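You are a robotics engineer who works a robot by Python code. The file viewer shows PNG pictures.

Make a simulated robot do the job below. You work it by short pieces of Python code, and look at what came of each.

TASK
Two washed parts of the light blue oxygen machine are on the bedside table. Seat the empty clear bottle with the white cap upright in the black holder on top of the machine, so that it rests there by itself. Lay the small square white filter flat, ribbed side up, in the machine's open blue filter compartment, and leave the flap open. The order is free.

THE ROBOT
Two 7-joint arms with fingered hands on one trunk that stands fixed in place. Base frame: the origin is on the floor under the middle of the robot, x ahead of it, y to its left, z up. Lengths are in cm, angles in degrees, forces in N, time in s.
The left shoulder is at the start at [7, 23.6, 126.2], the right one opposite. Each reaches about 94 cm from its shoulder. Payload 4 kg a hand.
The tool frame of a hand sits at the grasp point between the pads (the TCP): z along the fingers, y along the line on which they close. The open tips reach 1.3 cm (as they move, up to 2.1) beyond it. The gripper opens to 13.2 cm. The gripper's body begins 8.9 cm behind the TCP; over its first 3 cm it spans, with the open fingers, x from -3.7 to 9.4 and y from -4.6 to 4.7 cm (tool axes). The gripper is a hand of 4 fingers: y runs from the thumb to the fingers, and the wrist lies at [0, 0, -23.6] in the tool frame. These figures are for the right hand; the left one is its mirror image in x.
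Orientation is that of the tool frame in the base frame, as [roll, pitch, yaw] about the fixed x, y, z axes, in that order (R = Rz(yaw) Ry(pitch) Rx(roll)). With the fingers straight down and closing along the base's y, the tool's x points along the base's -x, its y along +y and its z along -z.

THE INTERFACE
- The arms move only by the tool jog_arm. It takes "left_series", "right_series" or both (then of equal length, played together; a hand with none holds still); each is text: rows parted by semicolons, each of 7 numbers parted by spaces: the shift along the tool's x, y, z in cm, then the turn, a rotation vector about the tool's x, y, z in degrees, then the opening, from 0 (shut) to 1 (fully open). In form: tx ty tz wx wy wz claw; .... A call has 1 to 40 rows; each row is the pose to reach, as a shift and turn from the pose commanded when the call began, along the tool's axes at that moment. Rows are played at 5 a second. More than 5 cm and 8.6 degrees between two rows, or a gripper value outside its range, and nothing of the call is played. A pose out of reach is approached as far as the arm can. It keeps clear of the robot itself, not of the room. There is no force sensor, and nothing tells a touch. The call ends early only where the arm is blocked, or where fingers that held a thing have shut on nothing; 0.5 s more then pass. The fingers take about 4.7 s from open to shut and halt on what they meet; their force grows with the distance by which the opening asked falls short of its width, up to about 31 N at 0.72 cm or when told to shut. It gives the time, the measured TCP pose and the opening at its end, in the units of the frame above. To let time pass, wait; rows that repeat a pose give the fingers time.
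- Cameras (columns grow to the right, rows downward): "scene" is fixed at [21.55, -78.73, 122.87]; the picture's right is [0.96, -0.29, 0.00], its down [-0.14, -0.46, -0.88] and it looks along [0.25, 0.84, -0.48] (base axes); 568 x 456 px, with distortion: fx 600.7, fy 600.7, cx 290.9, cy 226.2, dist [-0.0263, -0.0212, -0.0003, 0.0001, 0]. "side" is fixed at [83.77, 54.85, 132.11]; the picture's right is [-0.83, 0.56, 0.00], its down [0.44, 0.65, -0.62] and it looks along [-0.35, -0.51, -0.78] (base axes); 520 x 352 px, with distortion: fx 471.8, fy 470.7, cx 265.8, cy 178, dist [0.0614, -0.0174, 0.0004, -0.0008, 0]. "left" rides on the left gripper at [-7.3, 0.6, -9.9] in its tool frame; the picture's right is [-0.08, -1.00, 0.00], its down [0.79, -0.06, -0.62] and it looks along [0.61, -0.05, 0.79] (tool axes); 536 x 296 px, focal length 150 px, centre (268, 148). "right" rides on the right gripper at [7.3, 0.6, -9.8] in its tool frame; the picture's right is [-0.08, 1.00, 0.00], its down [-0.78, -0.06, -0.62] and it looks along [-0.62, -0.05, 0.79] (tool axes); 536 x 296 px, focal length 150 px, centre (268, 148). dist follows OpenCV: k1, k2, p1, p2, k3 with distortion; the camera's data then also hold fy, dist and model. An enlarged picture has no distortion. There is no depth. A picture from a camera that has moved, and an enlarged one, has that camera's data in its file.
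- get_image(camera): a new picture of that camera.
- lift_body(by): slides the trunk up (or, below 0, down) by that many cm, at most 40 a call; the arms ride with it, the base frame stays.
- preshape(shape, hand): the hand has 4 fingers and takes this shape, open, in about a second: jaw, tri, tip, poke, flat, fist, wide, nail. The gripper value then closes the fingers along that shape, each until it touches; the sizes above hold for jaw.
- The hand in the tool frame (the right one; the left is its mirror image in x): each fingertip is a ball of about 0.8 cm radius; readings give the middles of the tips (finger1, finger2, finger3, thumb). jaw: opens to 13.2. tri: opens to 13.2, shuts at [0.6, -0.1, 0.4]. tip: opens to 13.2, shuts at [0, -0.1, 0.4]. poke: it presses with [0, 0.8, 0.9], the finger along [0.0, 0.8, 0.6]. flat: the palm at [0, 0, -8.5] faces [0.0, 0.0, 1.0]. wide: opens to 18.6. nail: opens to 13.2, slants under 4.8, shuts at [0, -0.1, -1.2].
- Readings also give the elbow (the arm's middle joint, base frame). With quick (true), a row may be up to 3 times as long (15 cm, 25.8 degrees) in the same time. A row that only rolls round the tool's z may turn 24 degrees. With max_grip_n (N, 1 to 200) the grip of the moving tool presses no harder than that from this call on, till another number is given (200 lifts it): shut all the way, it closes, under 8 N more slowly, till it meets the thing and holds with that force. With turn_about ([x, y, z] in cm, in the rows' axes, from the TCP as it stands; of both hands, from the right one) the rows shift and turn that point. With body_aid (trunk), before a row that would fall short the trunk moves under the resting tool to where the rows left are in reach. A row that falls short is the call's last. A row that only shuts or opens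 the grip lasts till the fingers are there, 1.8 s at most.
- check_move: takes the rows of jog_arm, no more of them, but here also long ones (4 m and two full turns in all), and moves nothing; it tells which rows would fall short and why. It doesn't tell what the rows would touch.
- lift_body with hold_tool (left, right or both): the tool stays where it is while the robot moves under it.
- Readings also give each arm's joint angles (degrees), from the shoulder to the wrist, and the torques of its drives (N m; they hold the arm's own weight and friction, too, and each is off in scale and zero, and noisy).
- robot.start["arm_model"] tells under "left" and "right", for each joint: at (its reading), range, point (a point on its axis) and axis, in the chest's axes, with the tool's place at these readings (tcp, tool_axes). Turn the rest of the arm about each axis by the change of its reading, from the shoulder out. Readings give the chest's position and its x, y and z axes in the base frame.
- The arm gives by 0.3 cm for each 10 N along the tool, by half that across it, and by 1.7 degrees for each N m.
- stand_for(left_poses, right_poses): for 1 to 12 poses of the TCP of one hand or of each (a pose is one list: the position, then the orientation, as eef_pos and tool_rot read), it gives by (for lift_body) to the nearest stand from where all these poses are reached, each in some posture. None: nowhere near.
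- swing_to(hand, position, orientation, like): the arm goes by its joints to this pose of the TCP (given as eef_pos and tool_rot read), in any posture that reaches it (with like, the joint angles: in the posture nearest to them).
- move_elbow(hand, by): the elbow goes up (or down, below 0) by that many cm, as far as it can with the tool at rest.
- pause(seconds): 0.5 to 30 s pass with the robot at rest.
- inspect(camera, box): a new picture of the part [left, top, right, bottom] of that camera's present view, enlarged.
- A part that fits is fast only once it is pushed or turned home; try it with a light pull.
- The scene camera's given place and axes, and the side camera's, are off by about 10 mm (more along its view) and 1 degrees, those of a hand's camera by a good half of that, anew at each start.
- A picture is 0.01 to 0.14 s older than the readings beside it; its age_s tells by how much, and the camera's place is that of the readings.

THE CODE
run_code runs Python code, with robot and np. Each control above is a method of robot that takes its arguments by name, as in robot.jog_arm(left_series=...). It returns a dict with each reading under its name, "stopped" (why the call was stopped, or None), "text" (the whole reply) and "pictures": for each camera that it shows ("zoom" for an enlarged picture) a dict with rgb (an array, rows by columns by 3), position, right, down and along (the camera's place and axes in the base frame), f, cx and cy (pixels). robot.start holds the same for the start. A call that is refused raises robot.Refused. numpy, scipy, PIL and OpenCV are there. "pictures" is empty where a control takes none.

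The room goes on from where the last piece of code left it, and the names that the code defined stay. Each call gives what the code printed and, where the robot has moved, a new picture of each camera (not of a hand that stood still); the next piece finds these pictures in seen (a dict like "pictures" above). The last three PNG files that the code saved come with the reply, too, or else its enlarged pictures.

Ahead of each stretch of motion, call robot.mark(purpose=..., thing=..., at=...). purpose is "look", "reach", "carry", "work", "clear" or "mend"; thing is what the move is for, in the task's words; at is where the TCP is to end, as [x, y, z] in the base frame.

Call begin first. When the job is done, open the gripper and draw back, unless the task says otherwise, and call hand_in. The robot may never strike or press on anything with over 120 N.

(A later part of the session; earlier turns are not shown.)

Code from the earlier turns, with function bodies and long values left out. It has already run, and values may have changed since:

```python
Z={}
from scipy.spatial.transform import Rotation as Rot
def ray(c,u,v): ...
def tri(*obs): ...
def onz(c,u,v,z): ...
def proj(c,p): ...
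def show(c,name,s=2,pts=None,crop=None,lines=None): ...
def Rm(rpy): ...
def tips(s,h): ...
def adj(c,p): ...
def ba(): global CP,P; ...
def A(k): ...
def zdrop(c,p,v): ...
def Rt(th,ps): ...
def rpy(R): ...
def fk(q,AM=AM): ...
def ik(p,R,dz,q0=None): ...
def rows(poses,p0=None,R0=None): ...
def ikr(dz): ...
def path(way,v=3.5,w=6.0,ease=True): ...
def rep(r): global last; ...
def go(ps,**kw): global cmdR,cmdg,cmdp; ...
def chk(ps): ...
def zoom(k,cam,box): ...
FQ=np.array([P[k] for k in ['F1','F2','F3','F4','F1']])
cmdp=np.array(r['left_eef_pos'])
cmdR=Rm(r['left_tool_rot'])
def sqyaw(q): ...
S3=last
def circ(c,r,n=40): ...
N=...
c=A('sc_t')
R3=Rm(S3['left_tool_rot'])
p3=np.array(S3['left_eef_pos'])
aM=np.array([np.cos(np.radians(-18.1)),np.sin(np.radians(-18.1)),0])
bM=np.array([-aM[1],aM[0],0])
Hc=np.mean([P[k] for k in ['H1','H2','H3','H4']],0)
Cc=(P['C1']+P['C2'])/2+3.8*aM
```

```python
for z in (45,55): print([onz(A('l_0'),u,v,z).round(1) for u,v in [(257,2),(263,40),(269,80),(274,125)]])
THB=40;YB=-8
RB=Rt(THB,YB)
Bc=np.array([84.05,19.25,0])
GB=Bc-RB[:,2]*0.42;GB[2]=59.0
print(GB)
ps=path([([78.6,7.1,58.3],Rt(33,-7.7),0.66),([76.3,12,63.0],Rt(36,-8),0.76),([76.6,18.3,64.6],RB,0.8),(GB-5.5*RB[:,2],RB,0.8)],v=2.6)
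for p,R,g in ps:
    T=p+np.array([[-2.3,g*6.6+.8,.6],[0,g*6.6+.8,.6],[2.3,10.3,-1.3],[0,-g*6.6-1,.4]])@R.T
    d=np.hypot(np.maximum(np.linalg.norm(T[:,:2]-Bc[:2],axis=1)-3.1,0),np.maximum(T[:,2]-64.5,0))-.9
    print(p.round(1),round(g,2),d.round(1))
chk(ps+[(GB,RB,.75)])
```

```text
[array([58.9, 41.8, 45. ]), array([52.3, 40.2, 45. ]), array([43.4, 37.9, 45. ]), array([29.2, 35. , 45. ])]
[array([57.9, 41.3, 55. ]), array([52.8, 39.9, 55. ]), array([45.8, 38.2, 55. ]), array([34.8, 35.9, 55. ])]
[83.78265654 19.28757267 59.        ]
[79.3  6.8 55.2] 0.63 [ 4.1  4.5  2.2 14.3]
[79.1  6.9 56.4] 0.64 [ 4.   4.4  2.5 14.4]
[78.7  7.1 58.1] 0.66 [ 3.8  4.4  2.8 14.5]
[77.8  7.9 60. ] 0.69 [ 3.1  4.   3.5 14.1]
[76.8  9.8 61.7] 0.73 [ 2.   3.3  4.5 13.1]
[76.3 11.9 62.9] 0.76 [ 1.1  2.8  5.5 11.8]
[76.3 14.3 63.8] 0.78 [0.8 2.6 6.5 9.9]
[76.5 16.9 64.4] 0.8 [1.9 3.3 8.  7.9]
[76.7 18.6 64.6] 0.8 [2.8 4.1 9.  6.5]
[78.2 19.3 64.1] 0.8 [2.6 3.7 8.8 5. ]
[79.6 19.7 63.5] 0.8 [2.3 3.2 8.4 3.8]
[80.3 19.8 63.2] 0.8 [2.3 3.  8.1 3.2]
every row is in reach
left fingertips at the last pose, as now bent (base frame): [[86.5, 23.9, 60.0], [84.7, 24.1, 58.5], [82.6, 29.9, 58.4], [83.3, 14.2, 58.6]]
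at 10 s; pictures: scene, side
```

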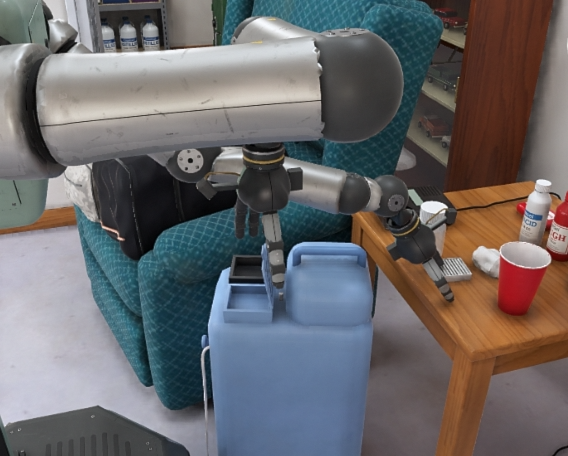

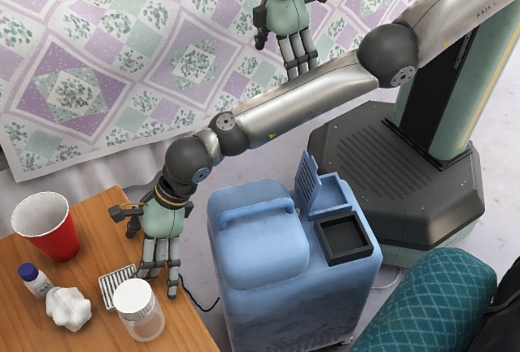

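```python
ps=path([([78.5,7.1,58.6],Rt(33,-7.7),0.66),([75.8,12,64.2],Rt(36,-8),0.76),([76.4,18.3,65.6],RB,0.8),(GB-5.0*RB[:,2],RB,0.8)],v=2.6)
if chk(ps):
    robot.mark(purpose='reach',thing='empty clear bottle with the white cap',at=[float(x) for x in GB])
    go(ps)
    zoom('l_5','left',[150,40,380,190]);zoom('sd_5','side',[80,235,200,350])
    for k,n in [('l_5','a.png'),('sd_5','c.png')]:
        show(Z[k],n,lines=[proj(A(k),circ(P['CAP'],2.85)),proj(A(k),circ(P['BOT'],2.3))])
```

```text
every row is in reach
left fingertips at the last pose, as now bent (base frame): [[83.3, 24.3, 63.8], [81.6, 24.5, 62.4], [79.4, 30.3, 62.3], [80.1, 14.7, 62.5]]
stopped None t 13.8
  left_eef_pos [80.63, 19.82, 62.65]
  left_tool_rot [179.9, 39.9, 172.2]
  left_width 10.39
  left_fingertips [[-2.28, 6.03, 0.48], [-0.06, 6.13, 0.65], [2.33, 10.3, -1.33], [0.0, -6.24, 0.31]]
  left_joint angles [35.4, -8.7, 9.8, 62.9, 5.6, -57.8, 68.8]
  left_joint torques [22.62, -2.11, -0.89, 10.17, -0.36, 0.56, 0.05]
  left_elbow [29.58, 18.78, 80.06]
  right_eef_pos [40.84, -3.45, 74.42]
  chest position [0.38, 0.1, 106.12]
  cmd [80.6  19.73 62.83] [180.  40. 172.]
at 14 s; pictures: scene, left, side, a.png, c.png
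```

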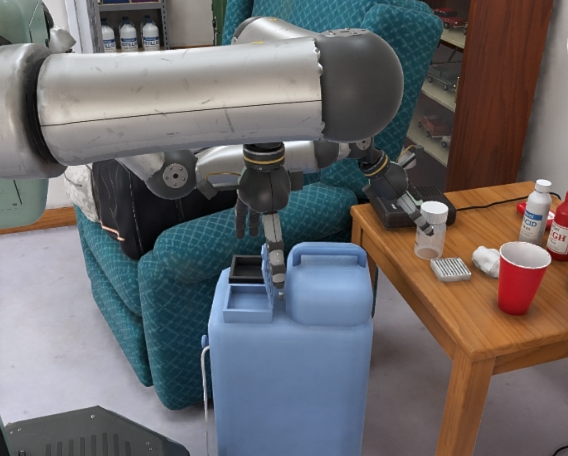

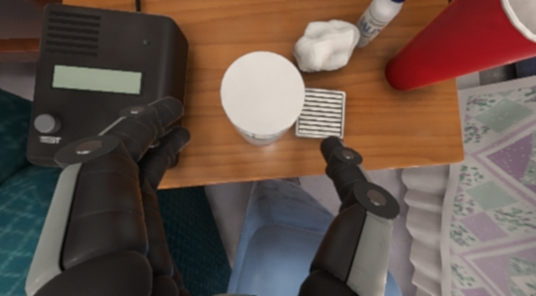

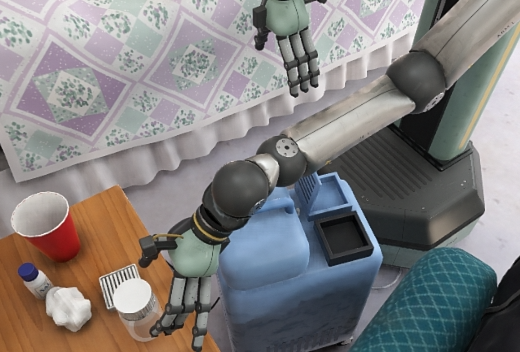

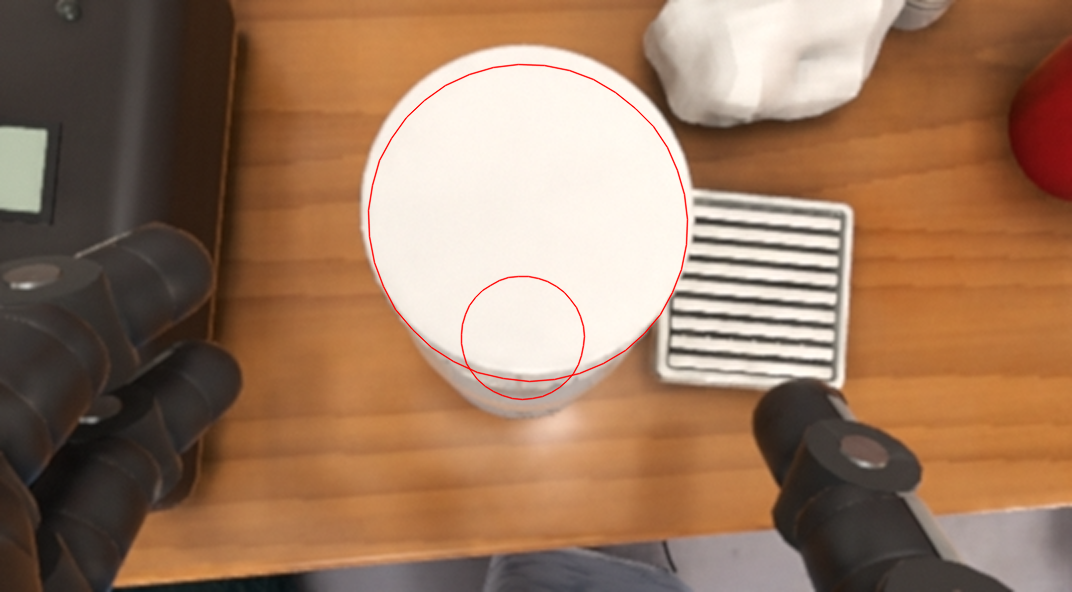

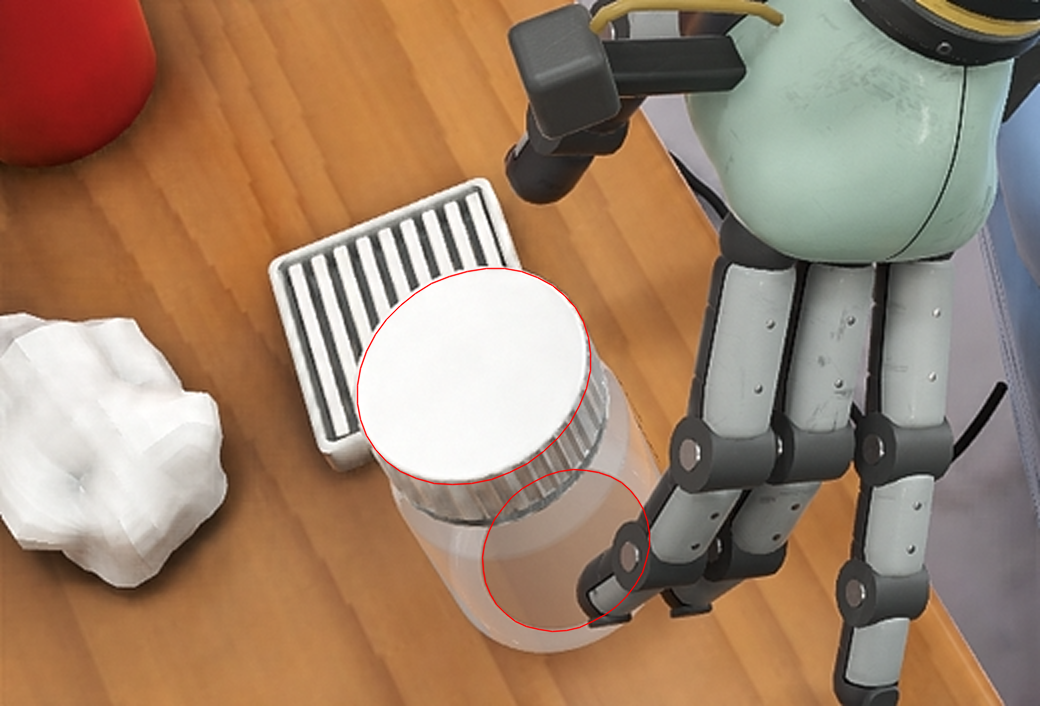

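```python
S5=last
GB=GB+[0.05,-0.03,-0.1]
ps=path([(GB,RB,0.60)],v=1.8)
robot.mark(purpose='reach',thing='empty clear bottle with the white cap',at=[float(x) for x in GB])
go(ps)
print(tips(last,'left').round(2))
zoom('sc_6','scene',[385,175,485,285])
show(Z['sc_6'],'a.png',lines=[proj(A('sc_6'),circ(P['CAP'],2.85)),proj(A('sc_6'),circ(P['BOT'],2.3))])
```

```text
stopped None t 15.5
  left_eef_pos [83.88, 19.22, 59.02]
  left_tool_rot [179.2, 40.0, 172.0]
  left_width 8.43
  left_fingertips [[-2.29, 4.76, 0.5], [0.04, 4.86, 0.5], [2.34, 10.31, -1.21], [-0.07, -5.28, 0.4]]
  left_joint angles [43.6, -7.3, 11.0, 43.0, 5.1, -46.0, 69.7]
  left_joint torques [21.88, -1.26, -0.06, 9.2, -0.27, 0.47, 0.16]
  left_elbow [32.94, 19.74, 83.48]
  right_eef_pos [40.82, -3.47, 74.42]
  chest position [0.34, 0.08, 106.12]
  cmd [83.83 19.26 58.9 ] [180.  40. 172.]
[[86.56 23.66 60.16]
 [84.8  24.   58.66]
 [82.68 29.78 58.55]
 [83.5  13.95 58.7 ]]
at 15 s; pictures: scene, left, side, a.png
```

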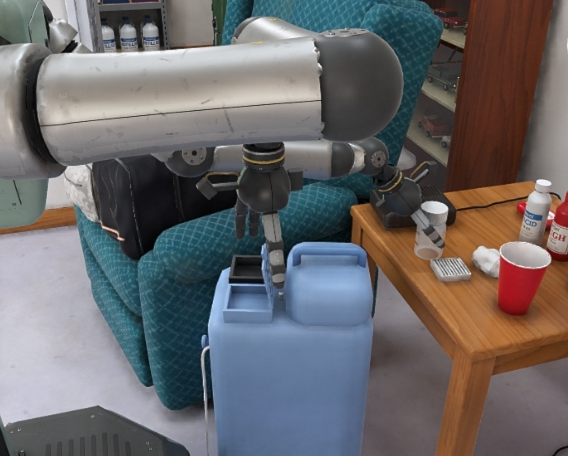

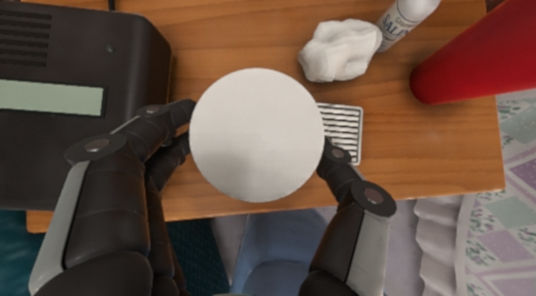

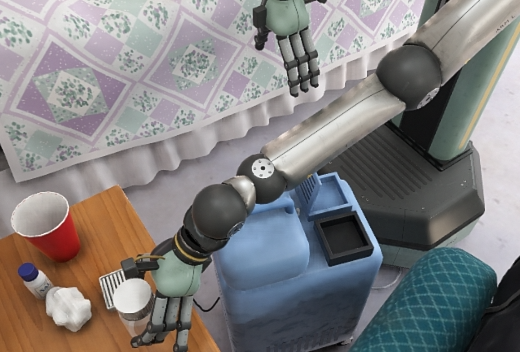

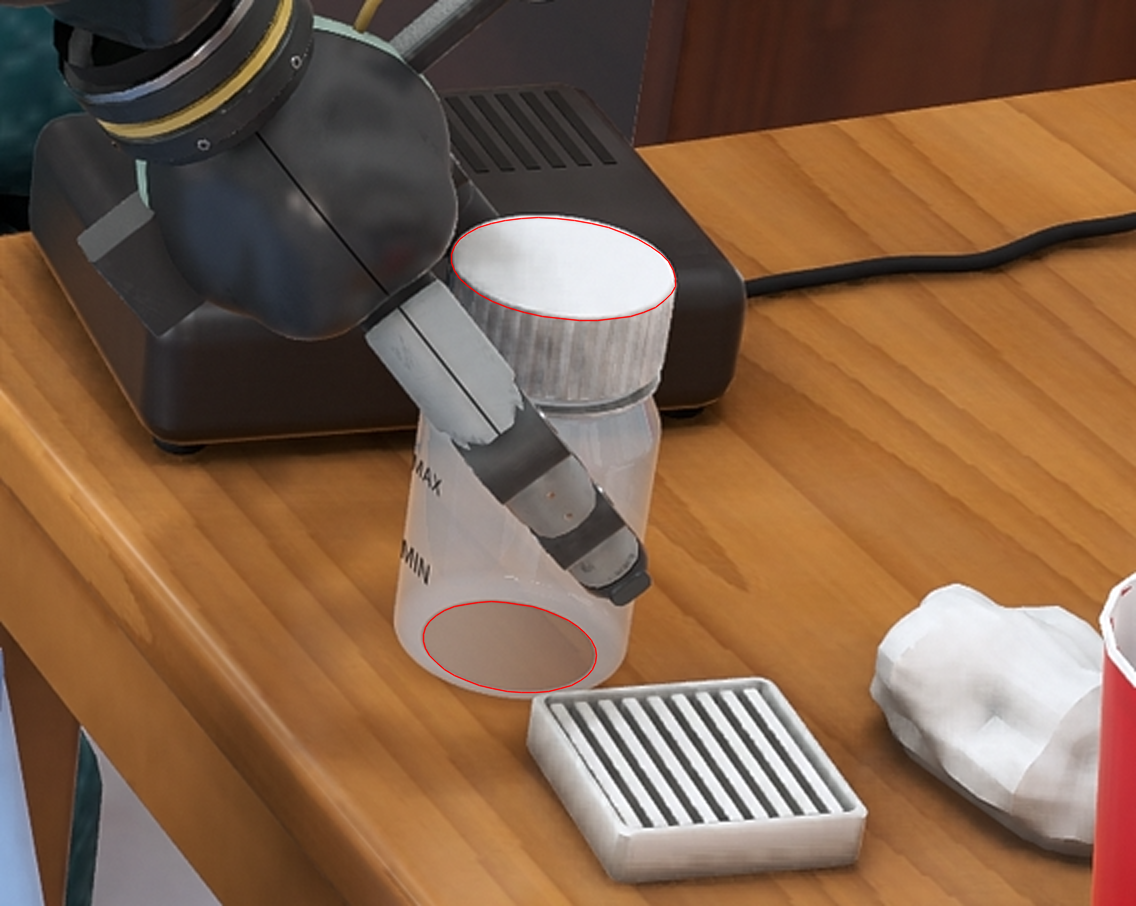

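```python
S6=last;Z['l_f6']=seen['left']
robot.mark(purpose='reach',thing='empty clear bottle with the white cap',at=[float(x) for x in GB])
go([(cmdp,cmdR,0.33)],max_grip_n=12)
print(tips(last,'left').round(2))
zoom('sc_7','scene',[385,175,485,285])
show(Z['sc_7'],'a.png',lines=[proj(A('sc_7'),circ(P['CAP'],2.85)),proj(A('sc_7'),circ(P['BOT'],2.3))])
```

```text
stopped None t 16.5
  left_eef_pos [83.8, 19.22, 59.27]
  left_tool_rot [178.5, 40.0, 171.6]
  left_width 5.36
  left_fingertips [[-2.35, 2.95, 0.35], [0.01, 3.55, 0.46], [2.35, 9.67, -0.6], [0.0, -3.7, 0.31]]
  left_joint angles [43.6, -7.2, 10.4, 43.1, 5.6, -46.0, 69.6]
  left_joint torques [20.19, -1.91, 0.25, 7.78, -0.39, 0.1, 0.34]
  left_elbow [32.98, 19.64, 83.66]
  right_eef_pos [40.81, -3.48, 74.43]
  chest position [0.29, -0.06, 106.33]
  cmd [83.83 19.26 58.9 ] [180.  40. 172.]
[[86.19 21.86 60.57]
 [84.55 22.71 58.98]
 [82.89 29.11 58.41]
 [83.52 15.53 58.96]]
at 17 s; pictures: scene, left, side, a.png
```

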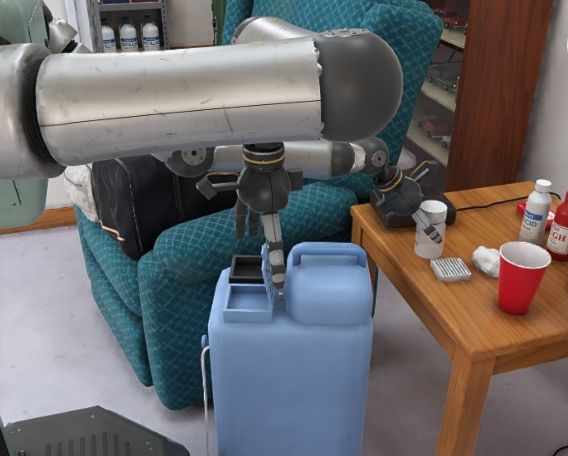

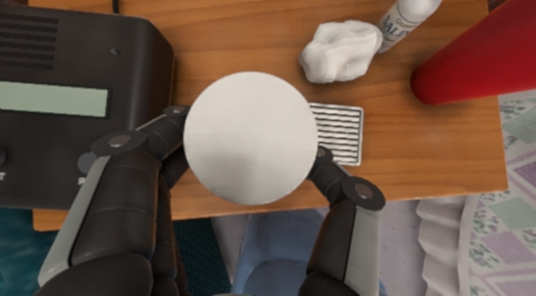

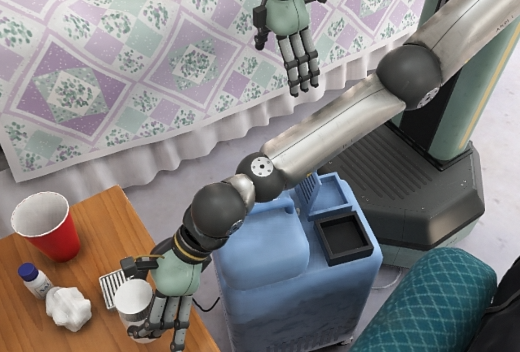

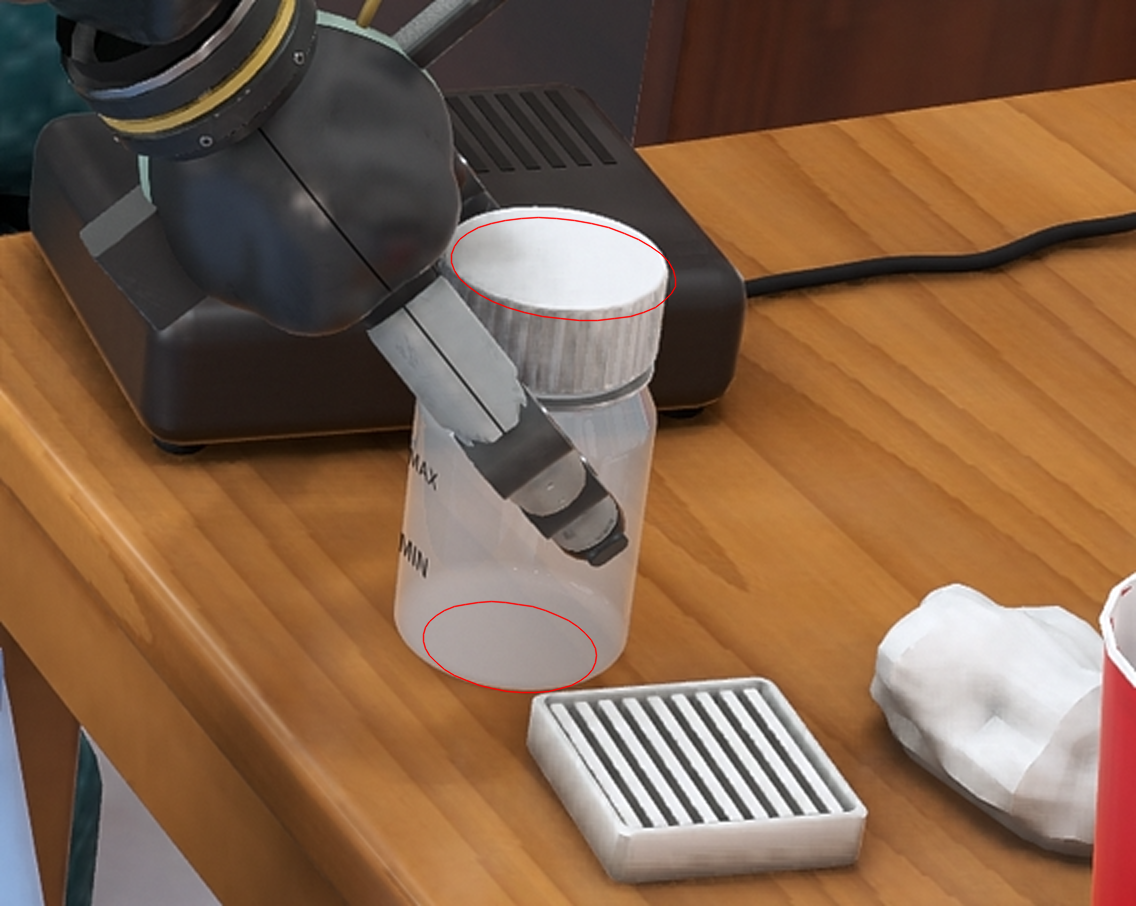

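```python
S7=last
RH=Rt(THB,-12)
GH=Hc-RH[:,2]*0.35;GH[2]=62.5
ps=path([([83.0,19.5,63.5],RB,.33),([76,21.5,68],RB,.33),([53,25,68],Rt(THB,-11),.33),([46.3,24.7,66.3],RH,.33),(GH,RH,.33)],v=3.2)
print(len(ps))
if chk(ps+[(GH-[0,0,5.3],RH,.33)]):
    robot.mark(purpose='carry',thing='empty clear bottle with the white cap',at=[float(GH[0]),float(GH[1]),57.4])
    go(ps)
    S8=last;
    zoom('sc_8','scene',[205,180,315,300]);zoom('sd_8','side',[285,165,405,280])
    HQ=np.array([P[k] for k in ['H1','H2','H3','H4','H1']])
    R7=Rm(S7['left_tool_rot']);p7=np.array(S7['left_eef_pos'])
    def carry(X,s): return ((X-p7)@R7)@Rm(s['left_tool_rot']).T+s['left_eef_pos']
    for k,n in [('sc_8','a.png'),('sd_8','b.png')]:
        show(Z[k],n,lines=[proj(A(k),carry(circ(P['CAP'],2.85),S8)),proj(A(k),carry(circ(P['BOT']+[0,0,.45],3.05),S8)),proj(A(k),HQ)])
```

```text
18
every row is in reach
left fingertips at the last pose, as now bent (base frame): [[47.4, 26.8, 58.3], [45.9, 27.6, 56.7], [44.7, 34.1, 56.1], [44.3, 20.6, 56.9]]
stopped None t 21.6
  left_eef_pos [44.8, 24.22, 62.42]
  left_tool_rot [-179.9, 40.0, 168.1]
  left_width 5.36
  left_fingertips [[-2.35, 2.95, 0.35], [0.01, 3.55, 0.46], [2.22, 8.18, 0.2], [0.0, -3.7, 0.31]]
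  left_joint angles [-22.3, 16.4, 10.1, 130.9, -50.0, -57.7, 136.2]
  left_joint torques [2.74, 4.02, 3.72, 9.78, 0.89, 0.47, 0.06]
  left_elbow [-2.64, 33.97, 74.13]
  right_eef_pos [40.86, -3.28, 74.27]
  chest position [0.21, 0.05, 106.27]
  cmd [44.84 24.38 62.5 ] [-180.   40.  168.]
at 22 s; pictures: scene, left, side, a.png, b.png
```

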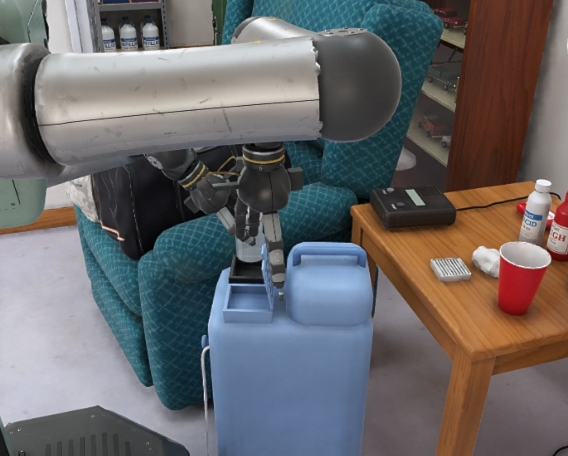

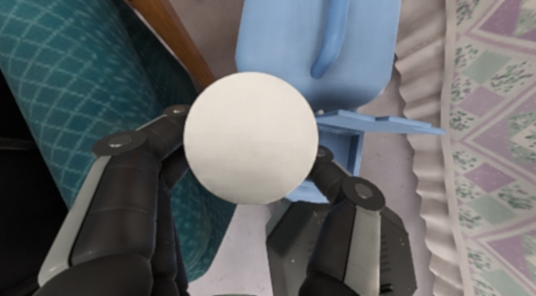

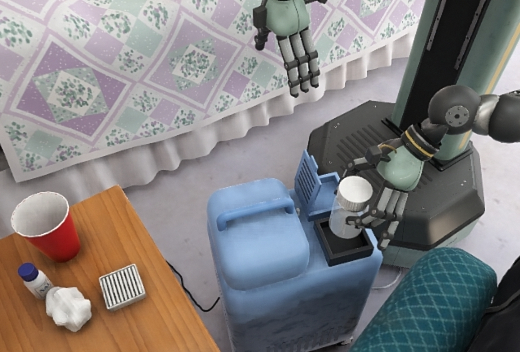

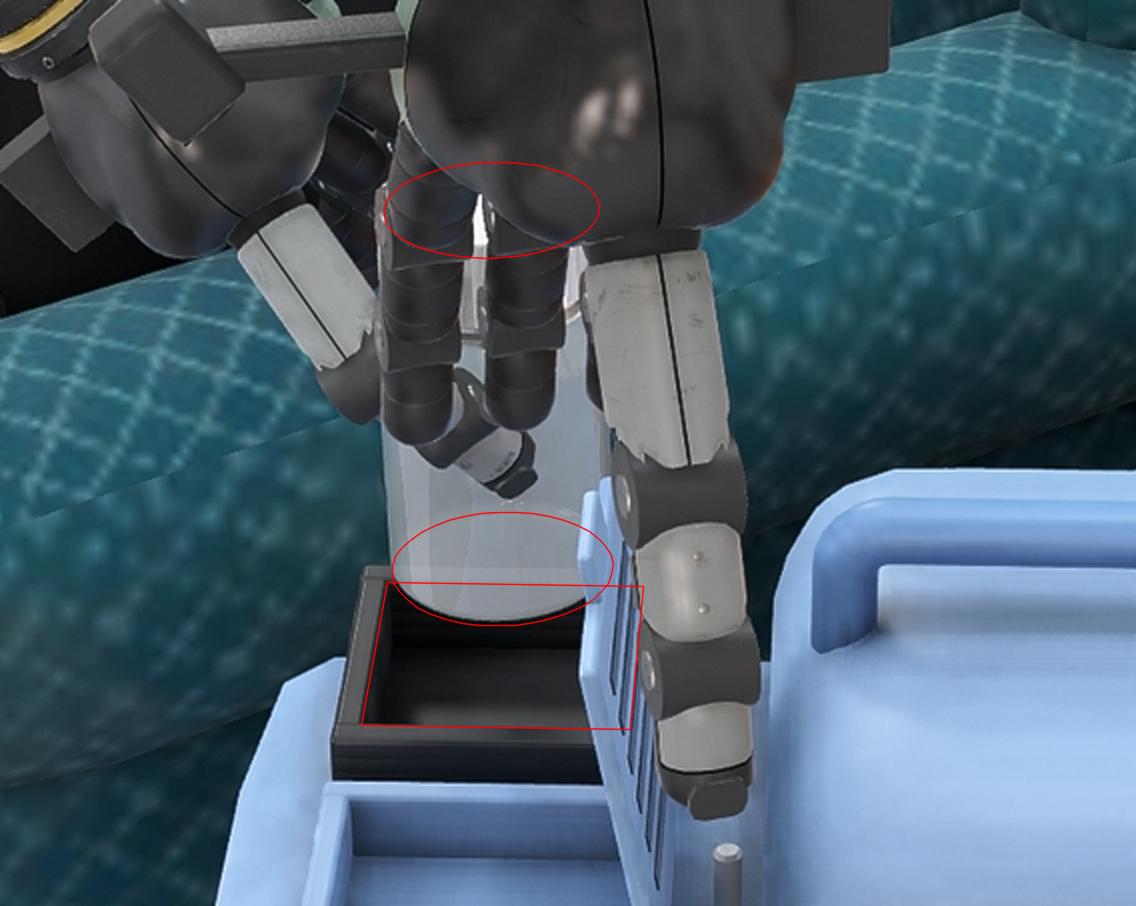

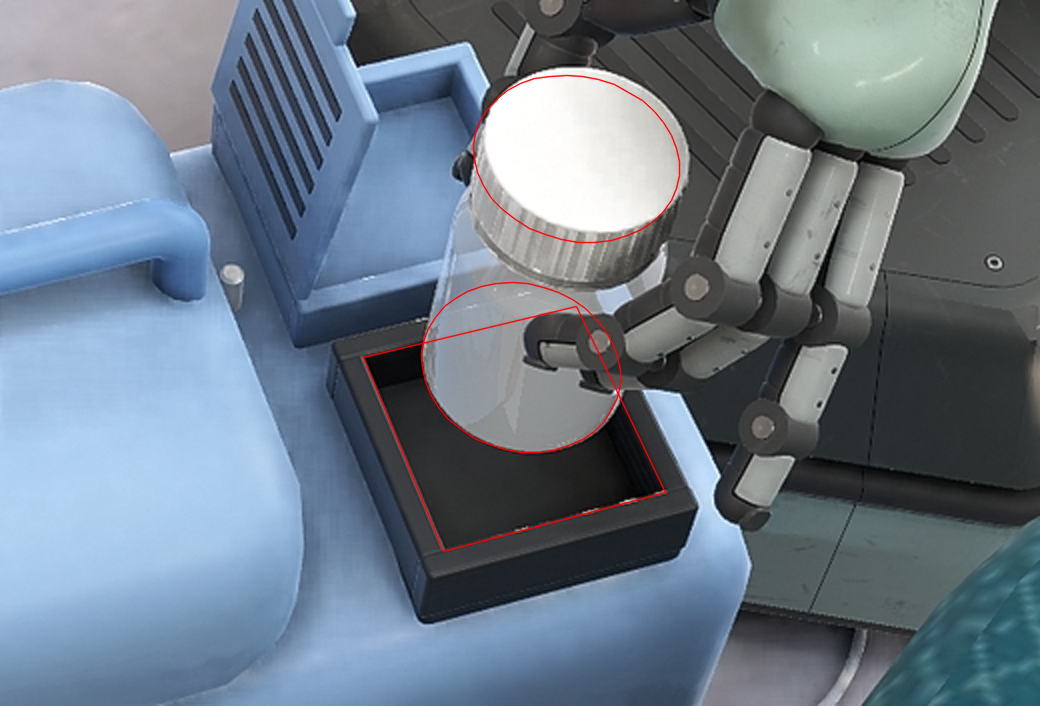

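```python
bot=carry(P['BOT'],S8)+[-0.03,0.03,0.1];cap0=carry(P['CAP'],S8)
cap=cap0+onz(A('sd_8'),586/2,150/2,cap0[2]+.1)-onz(A('sd_8'),577/2,159/2,cap0[2])
ax=(cap-bot)/np.linalg.norm(cap-bot);print(bot,cap0,cap,np.degrees(ax[:2]),Hc)
Z['l_f8']=seen['left']
print(onz(A('l_f8'),251,138,cap[2]),onz(A('l_f6'),257,135,64.47))
p8=np.array(S8['left_eef_pos'])
dR=Rot.from_rotvec(np.cross(ax,[0,0,1])).as_matrix()
tgt=Hc+0.12*aM+0.12*bM;tgt[2]=51.27
GH2=tgt-dR@(bot-p8);RH2=dR@Rm(S8['left_tool_rot'])
print(GH2,rpy(RH2))
```

```text
[44.95508038 24.08839811 56.19102223] [45.0390199  24.29628545 67.61849445] [44.68894781 24.2465395  67.71849445] [-1.32230009  0.78573766] [45.06437298 24.33320246 53.50938552]
[44.93837721 24.57961038 67.71849445] [84.09807726 19.2798868  64.47      ]
[45.20443592 24.45613603 57.50211647] [179.46567225  38.54234738 167.698441  ]
at 22 s; pictures: none, as the robot has not moved
```

```python
GH2[2]=57.4
ps=path([(GH2+[0,0,2.8],RH2,.33),(GH2,RH2,.33)],v=1.2)
robot.mark(purpose='carry',thing='empty clear bottle with the white cap',at=[float(x) for x in GH2])
go(ps)
S9=last
zoom('sc_9','scene',[205,195,315,305]);zoom('sd_9','side',[290,175,400,280])
for k,n in [('sc_9','a.png'),('sd_9','b.png')]:
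    show(Z[k],n,lines=[proj(A(k),circ(tgt+[0,0,11.53],2.85)),proj(A(k),circ(tgt,2.3))])
```

```text
stopped None t 23.4
  left_eef_pos [45.23, 24.39, 57.32]
  left_tool_rot [179.8, 38.6, 167.9]
  left_width 5.36
  left_fingertips [[-2.35, 2.95, 0.35], [0.01, 3.55, 0.46], [2.22, 8.18, 0.2], [0.0, -3.7, 0.31]]
  left_joint angles [-24.4, 15.5, 5.4, 123.6, -33.8, -54.3, 120.8]
  left_joint torques [2.29, 3.14, 3.57, 10.81, 0.61, 0.51, 0.01]
  left_elbow [-4.03, 33.21, 74.51]
  right_eef_pos [40.86, -3.29, 74.27]
  chest position [0.21, 0.05, 106.27]
  cmd [45.2  24.46 57.4 ] [179.5  38.5 167.7]
at 23 s; pictures: scene, left, side, a.png, b.png
```

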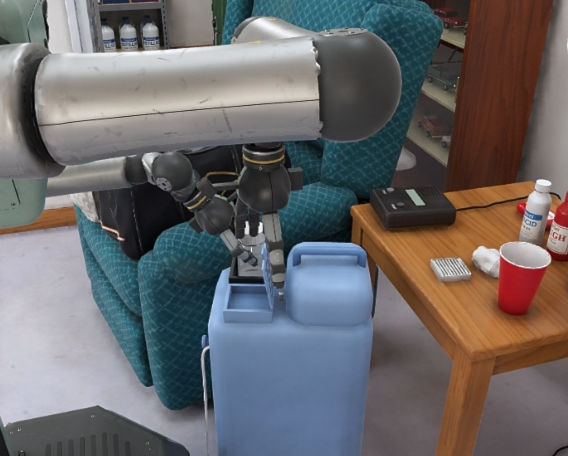

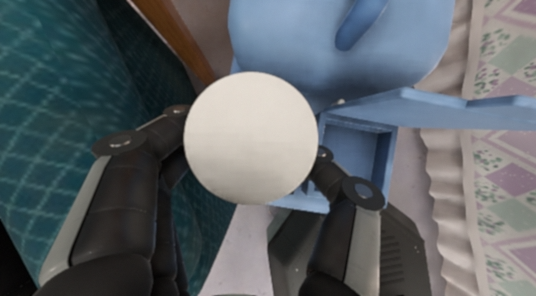

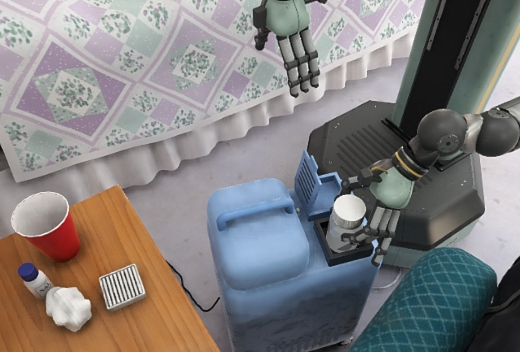

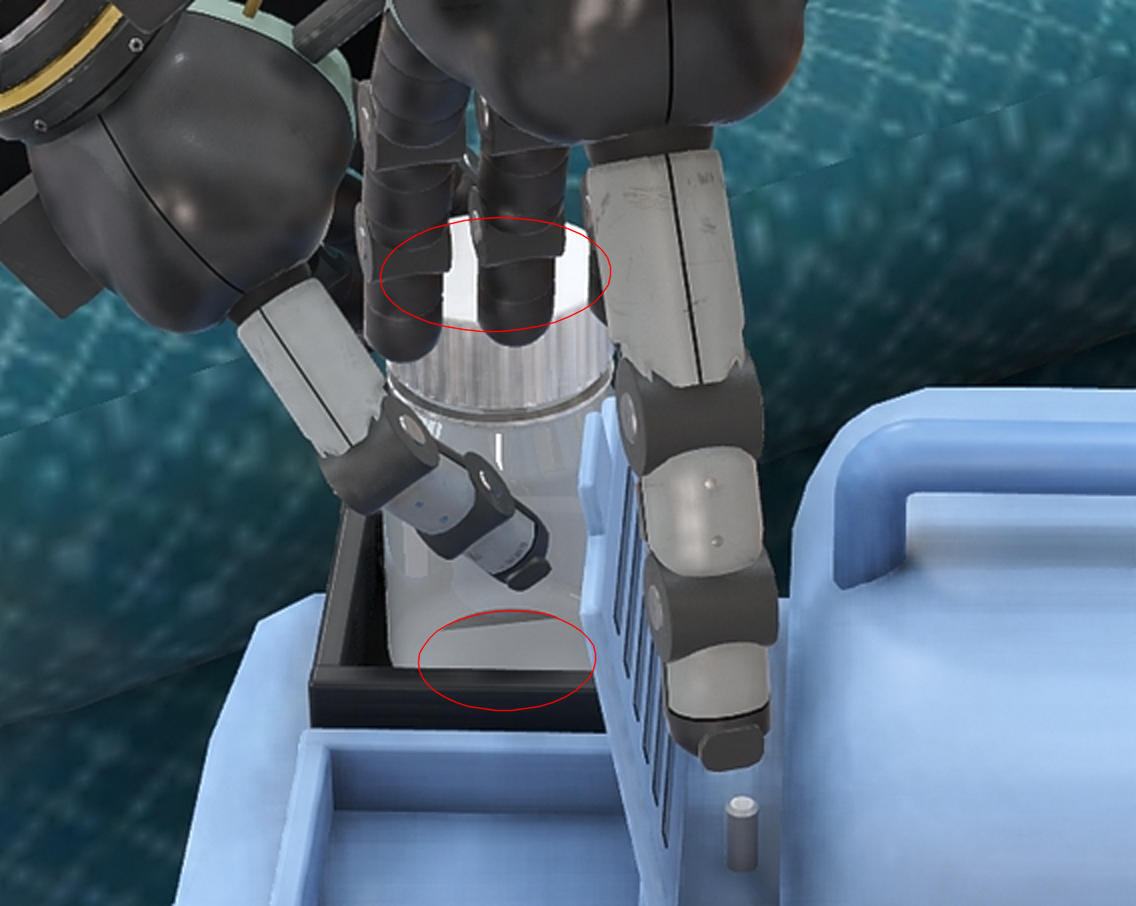

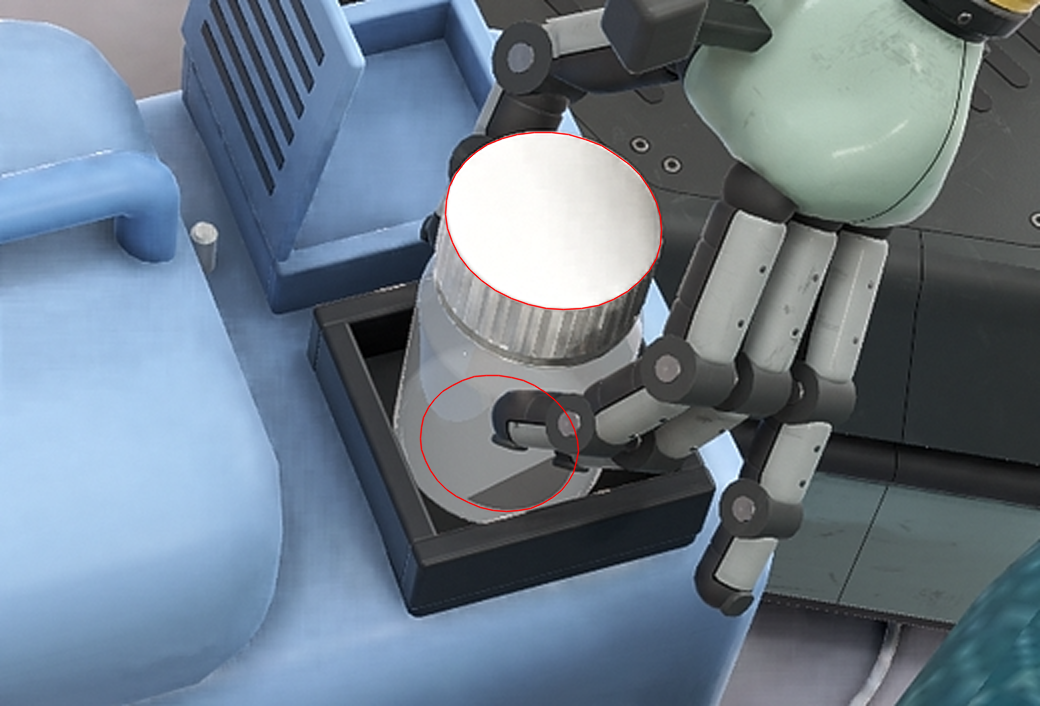

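```python
zoom('l_9','left',[290,80,536,225])
CQ=np.array([Cc+s*3.8*aM+t*3.8*bM for s,t in [(-1,-1),(-1,1),(1,1),(1,-1),(-1,-1)]])
show(Z['l_9'],'a.png',lines=[proj(A('l_9'),CQ),proj(A('l_9'),CQ-[0,0,1.9])],pts=proj(A('l_9'),[P['FL1'],P['FL2'],P['PIN']]))
robot.mark(purpose='clear',thing='empty clear bottle with the white cap',at=[43.5,24.8,67])
go([(cmdp,cmdR,0.475)])
```

```text
stopped None t 24.9
  left_eef_pos [45.21, 24.39, 57.34]
  left_tool_rot [179.8, 38.6, 167.9]
  left_width 6.28
  left_fingertips [[-2.24, 3.91, 0.47], [0.01, 3.87, 0.52], [2.25, 9.53, -0.61], [0.06, -4.07, 0.28]]
  left_joint angles [-24.4, 15.5, 5.4, 123.7, -33.8, -54.3, 120.9]
  left_joint torques [3.09, 3.79, 3.31, 9.73, 0.53, 0.49, 0.11]
  left_elbow [-4.03, 33.21, 74.51]
  right_eef_pos [40.86, -3.29, 74.27]
  chest position [0.21, 0.05, 106.27]
  cmd [45.2  24.46 57.4 ] [179.5  38.5 167.7]
at 25 s; pictures: scene, left, side, a.png
```

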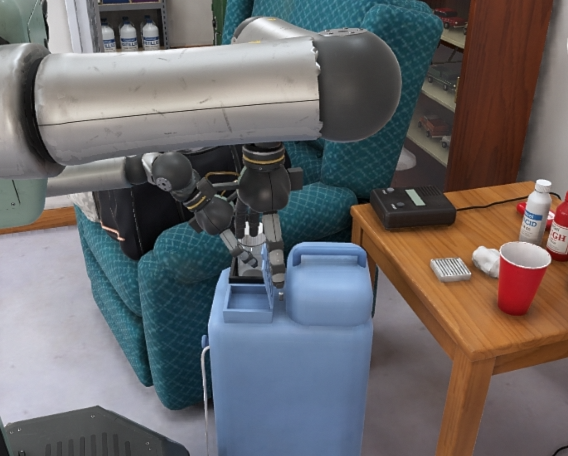

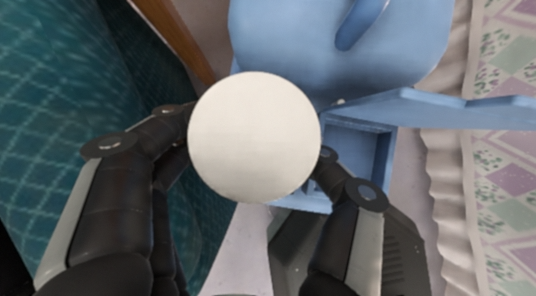

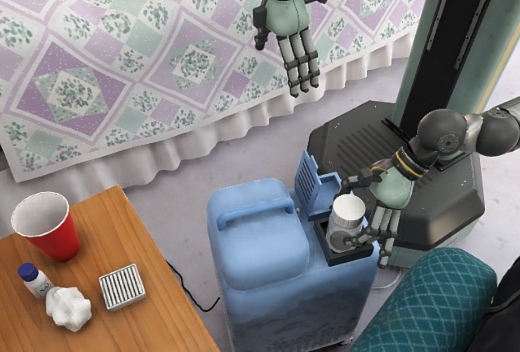

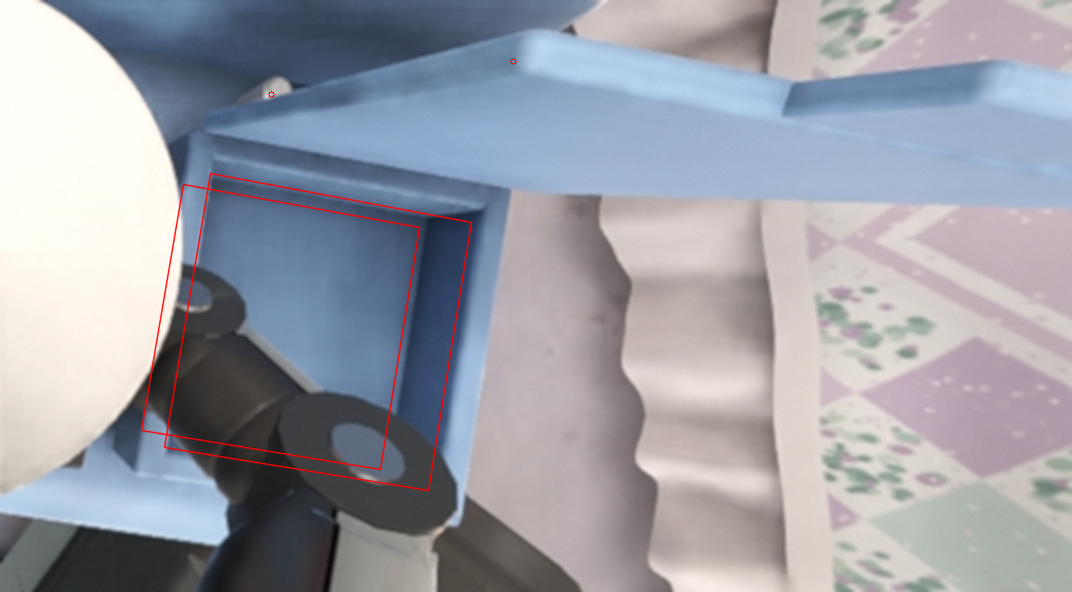

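```python
Bs=tgt.copy()
def handpts(w):
    y=w/2+.8;k=np.clip((w-6.3)/1.1,0,1)
    ch={}
    for n,x in (('f1',-2.3),('f2',0)): ch[n]=[((x,y,.52),.8),((x,y+1.35,-1.7),1.25),((x,y*.55+3.5,-5.1),1.4),((x,3,-9.5),1.2)]
    ch['f3']=[((2.3,9.53+.77*k,-.6-.65*k),.8),((2.3,9+.3*k,-3.1-.5*k),1.2),((2.3,7.3,-6.2),1.4),((2.3,3,-9.5),1.2)]
    ch['th']=[((0,-y-.15,.32),.95),((0,-y-1.1,-1.4),1.4),((0,-y*.6-3.6,-4.5),1.6),((0,-3,-9.5),1.4)]
    ch['cam']=[((-4,.6,-10.6),.8),((-8,.6,-10.5),1.7)]
    out={}
    for n,c in ch.items():
        out[n]=np.concatenate([np.linspace([*a[0],a[1]],[*b[0],b[1]],8) for a,b in zip(c[:-1],c[1:])])
    return out
def boxd(X,c,h,Rb): return np.linalg.norm(np.maximum(abs((X-c)@Rb)-h,0),axis=1)
RM=np.stack([aM,bM,[0,0,1]],1)
Rfl=RM@Rot.from_euler('y',-5,degrees=True).as_matrix()
def clear(p,R,w):
    o={}
    for n,Q in handpts(w).items():
        X=p+Q[:,:3]@R.T;r=Q[:,3]
        db=(np.hypot(np.maximum(np.linalg.norm(X[:,:2]-Bs[:2],axis=1)-3.08,0),np.maximum(X[:,2]-62.8,0))-r).min()
        dh=(boxd(X,Hc-[0,0,2],np.array([4.42,4.42,2]),RM)-r).min()
        df=(boxd(X,Cc+3.6*aM+[0,0,5.7],np.array([.35,4.55,5.6]),Rfl)-r).min()
        o[n]=tuple(round(float(x),1) for x in (db,dh,df))
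    return o
def Rg(th,ps,ro): return Rot.from_euler('z',ps,degrees=True).as_matrix()@Rot.from_euler('x',ro,degrees=True).as_matrix()@Rt(th,0)
PINCH=np.array([0,-.08,.42])
for th,dy,off in [(32,6,.6),(32,8,.8),(32,10,1.0),(29,8,.8),(35,8,.8),(32,6,1.3)]:
    R=Rg(th,-18.1+dy,1.5);pc=Cc-off*aM;pc[2]=54.15;p=pc-R@PINCH
    print(th,dy,off);print('  ',clear(p,R,6.35));print('  ',clear(p,R,7.4))
RF=Rg(35,0,1.5)
for z in (62,58,54.5):
    chk([([44,24.5,68],RH,.66),([80,12,66],RF,.66),([83.9,11.1,z],RF,.66)])
```

```text
32 6 0.6
   {'f1': (0.9, 1.9, 1.8), 'f2': (1.6, 1.1, 3.8), 'f3': (0.5, -0.2, 8.3), 'th': (10.6, 9.2, 2.9), 'cam': (6.9, 12.7, 2.3)}
   {'f1': (0.4, 1.5, 1.8), 'f2': (1.1, 0.8, 3.9), 'f3': (0.7, 0.3, 8.8), 'th': (10.8, 9.7, 2.9), 'cam': (6.9, 12.7, 2.3)}
32 8 0.8
   {'f1': (1.0, 1.8, 2.1), 'f2': (1.8, 1.2, 4.2), 'f3': (1.0, -0.2, 8.7), 'th': (10.6, 9.2, 3.0), 'cam': (6.9, 12.7, 2.5)}
   {'f1': (0.5, 1.5, 2.2), 'f2': (1.3, 0.8, 4.2), 'f3': (1.3, 0.4, 9.1), 'th': (11.0, 9.7, 2.9), 'cam': (6.9, 12.7, 2.5)}
32 10 1.0
   {'f1': (1.0, 1.8, 2.5), 'f2': (2.0, 1.2, 4.5), 'f3': (1.5, 0.1, 9.1), 'th': (10.6, 9.1, 3.0), 'cam': (6.9, 12.8, 2.6)}
   {'f1': (0.5, 1.5, 2.6), 'f2': (1.6, 0.8, 4.6), 'f3': (1.8, 0.8, 9.5), 'th': (11.1, 9.7, 3.0), 'cam': (6.9, 12.8, 2.6)}
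29 8 0.8
   {'f1': (0.9, 1.7, 2.1), 'f2': (1.7, 1.2, 4.2), 'f3': (1.0, -0.1, 8.7), 'th': (10.6, 9.2, 3.0), 'cam': (6.8, 12.8, 2.0)}
   {'f1': (0.4, 1.4, 2.2), 'f2': (1.3, 0.8, 4.2), 'f3': (1.3, 0.6, 8.9), 'th': (10.8, 9.7, 2.9), 'cam': (6.8, 12.8, 2.0)}
35 8 0.8
   {'f1': (1.0, 1.9, 2.2), 'f2': (1.8, 1.2, 4.2), 'f3': (1.0, -0.4, 8.7), 'th': (10.6, 9.2, 3.0), 'cam': (7.0, 12.7, 3.0)}
   {'f1': (0.5, 1.6, 2.3), 'f2': (1.4, 0.8, 4.2), 'f3': (1.3, 0.3, 9.3), 'th': (11.1, 9.7, 2.9), 'cam': (7.0, 12.7, 3.0)}
32 6 1.3
   {'f1': (1.0, 1.9, 2.5), 'f2': (1.9, 1.1, 4.5), 'f3': (1.1, -0.2, 8.9), 'th': (10.7, 9.2, 3.6), 'cam': (6.9, 12.7, 2.8)}
   {'f1': (0.5, 1.5, 2.5), 'f2': (1.4, 0.8, 4.6), 'f3': (1.4, 0.5, 9.4), 'th': (11.1, 9.7, 3.6), 'cam': (6.9, 12.7, 2.8)}
every row is in reach
left fingertips at the last pose, as now bent (base frame): [[86.1, 15.0, 62.9], [84.2, 15.0, 61.6], [81.7, 20.6, 61.3], [84.1, 7.0, 61.6]]
every row is in reach
left fingertips at the last pose, as now bent (base frame): [[86.1, 15.0, 58.9], [84.2, 15.0, 57.6], [81.7, 20.6, 57.3], [84.1, 7.0, 57.6]]
left hand would fall short: row 3 (row 3: the arm is stretched; short by 1.8 cm and 0.0 degrees; the last pose is in reach with the trunk moved by -5.0 cm; with body_aid the robot looks for a place from which the rows are in reach)
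left fingertips at the last pose, as now bent (base frame): [[86.1, 15.0, 55.4], [84.2, 15.0, 54.1], [81.7, 20.6, 53.8], [84.1, 7.0, 54.1]]
at 25 s; pictures: scene, side
```

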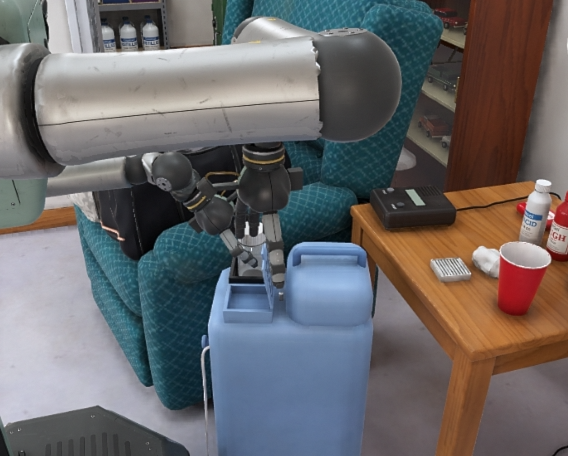

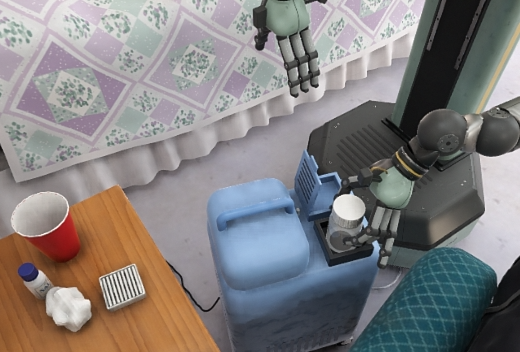

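```python
FY=-8.0;aF=np.array([np.cos(np.radians(FY)),np.sin(np.radians(FY)),0])
Fc=np.array([84.88,10.94,54.5])
RF=Rg(35,FY+9,1.5)
pc=Fc-1.1*aF;pc[2]=54.05;G=pc-RF@PINCH;print(G)
p0=cmdp.copy()
first=[(p0,cmdR,0.6)];cmdg=0.6
ps1=first+path([(p0+[-0.8,0.2,5],cmdR,0.68),(p0+[1,0,10.8],cmdR,0.7),([54,22,70],Rg(37,-8,0.5),0.7),([76,13.5,68.5],RF,0.7),(G+[-0.5,0,11],RF,0.7)],v=3.4)
print(len(ps1))
if chk(ps1):
    robot.mark(purpose='reach',thing='small square white filter',at=[float(x) for x in G])
    go(ps1)
```

```text
[83.54860117 11.15984185 54.39602012]
20
left hand would fall short: row 6, 7, 8, 9, 10, 11 (row 6: joint 5, 7 at its end (1 is at the shoulder); short by 1.1 cm and 0.0 degrees; another posture of the arm reaches the last pose; with body_aid the robot looks for a place from which the rows are in reach)
left fingertips at the last pose, as now bent (base frame): [[85.2, 15.1, 66.3], [83.3, 15.1, 65.0], [80.6, 20.7, 64.7], [83.3, 7.1, 65.0]]
at 25 s; pictures: scene, side
```

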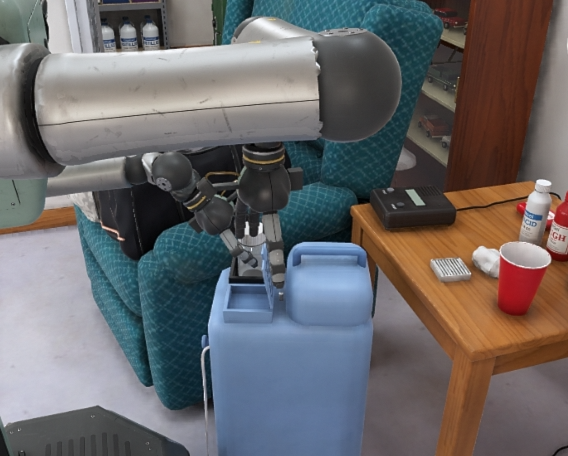

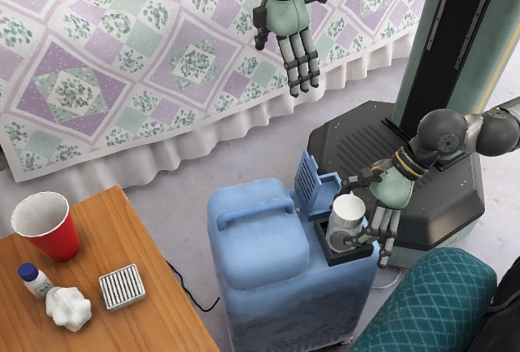

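```python
cmdg=0.6
ps1=first+path([(p0+[0.2,0.0,5],Rg(34,-10,0),0.68),(p0+[2.5,-.2,9.8],Rg(28,-6,0),0.7),([56,22,68.3],Rg(28,-3,0.5),0.7),([76,13.5,67.5],RF,0.7),(G+[-0.5,0,11],RF,0.7)],v=3.4)
for p,R,g in ps1[:10]:
    c=clear(p,R,g*13.2);print(p.round(1),np.min(list(c.values()),0))
if chk(ps1):
    robot.mark(purpose='reach',thing='small square white filter',at=[float(x) for x in G])
    go(ps1)
```

```text
[45.2 24.5 57.4] [0.8 2.7 2. ]
[45.2 24.5 58.2] [1.  3.5 1.8]
[45.3 24.5 59.9] [1.2 5.2 1.5]
[45.4 24.5 62.3] [1.3 7.6 1. ]
[46.4 24.4 65.7] [ 2.7 11.   0.5]
[48.3 24.2 67.4] [ 4.5 12.7  2.2]
[51.3 23.4 68. ] [ 6.1 13.4  4.5]
[54.8 22.4 68.3] [ 8.3 14.3  7.5]
[57.9 21.4 68.3] [10.  15.5 10.4]
[60.9 20.2 68.3] [11.4 16.4 13.1]
left hand would fall short: row 5, 6, 7, 8, 9, 10, 11, 12 (row 5: joint 5, 7 at its end (1 is at the shoulder); short by 2.6 cm and 4.0 degrees; another posture of the arm reaches the last pose; with body_aid the robot looks for a place from which the rows are in reach)
left fingertips at the last pose, as now bent (base frame): [[85.2, 15.1, 66.3], [83.3, 15.1, 65.0], [80.6, 20.7, 64.7], [83.3, 7.1, 65.0]]
at 25 s; pictures: scene, side
```

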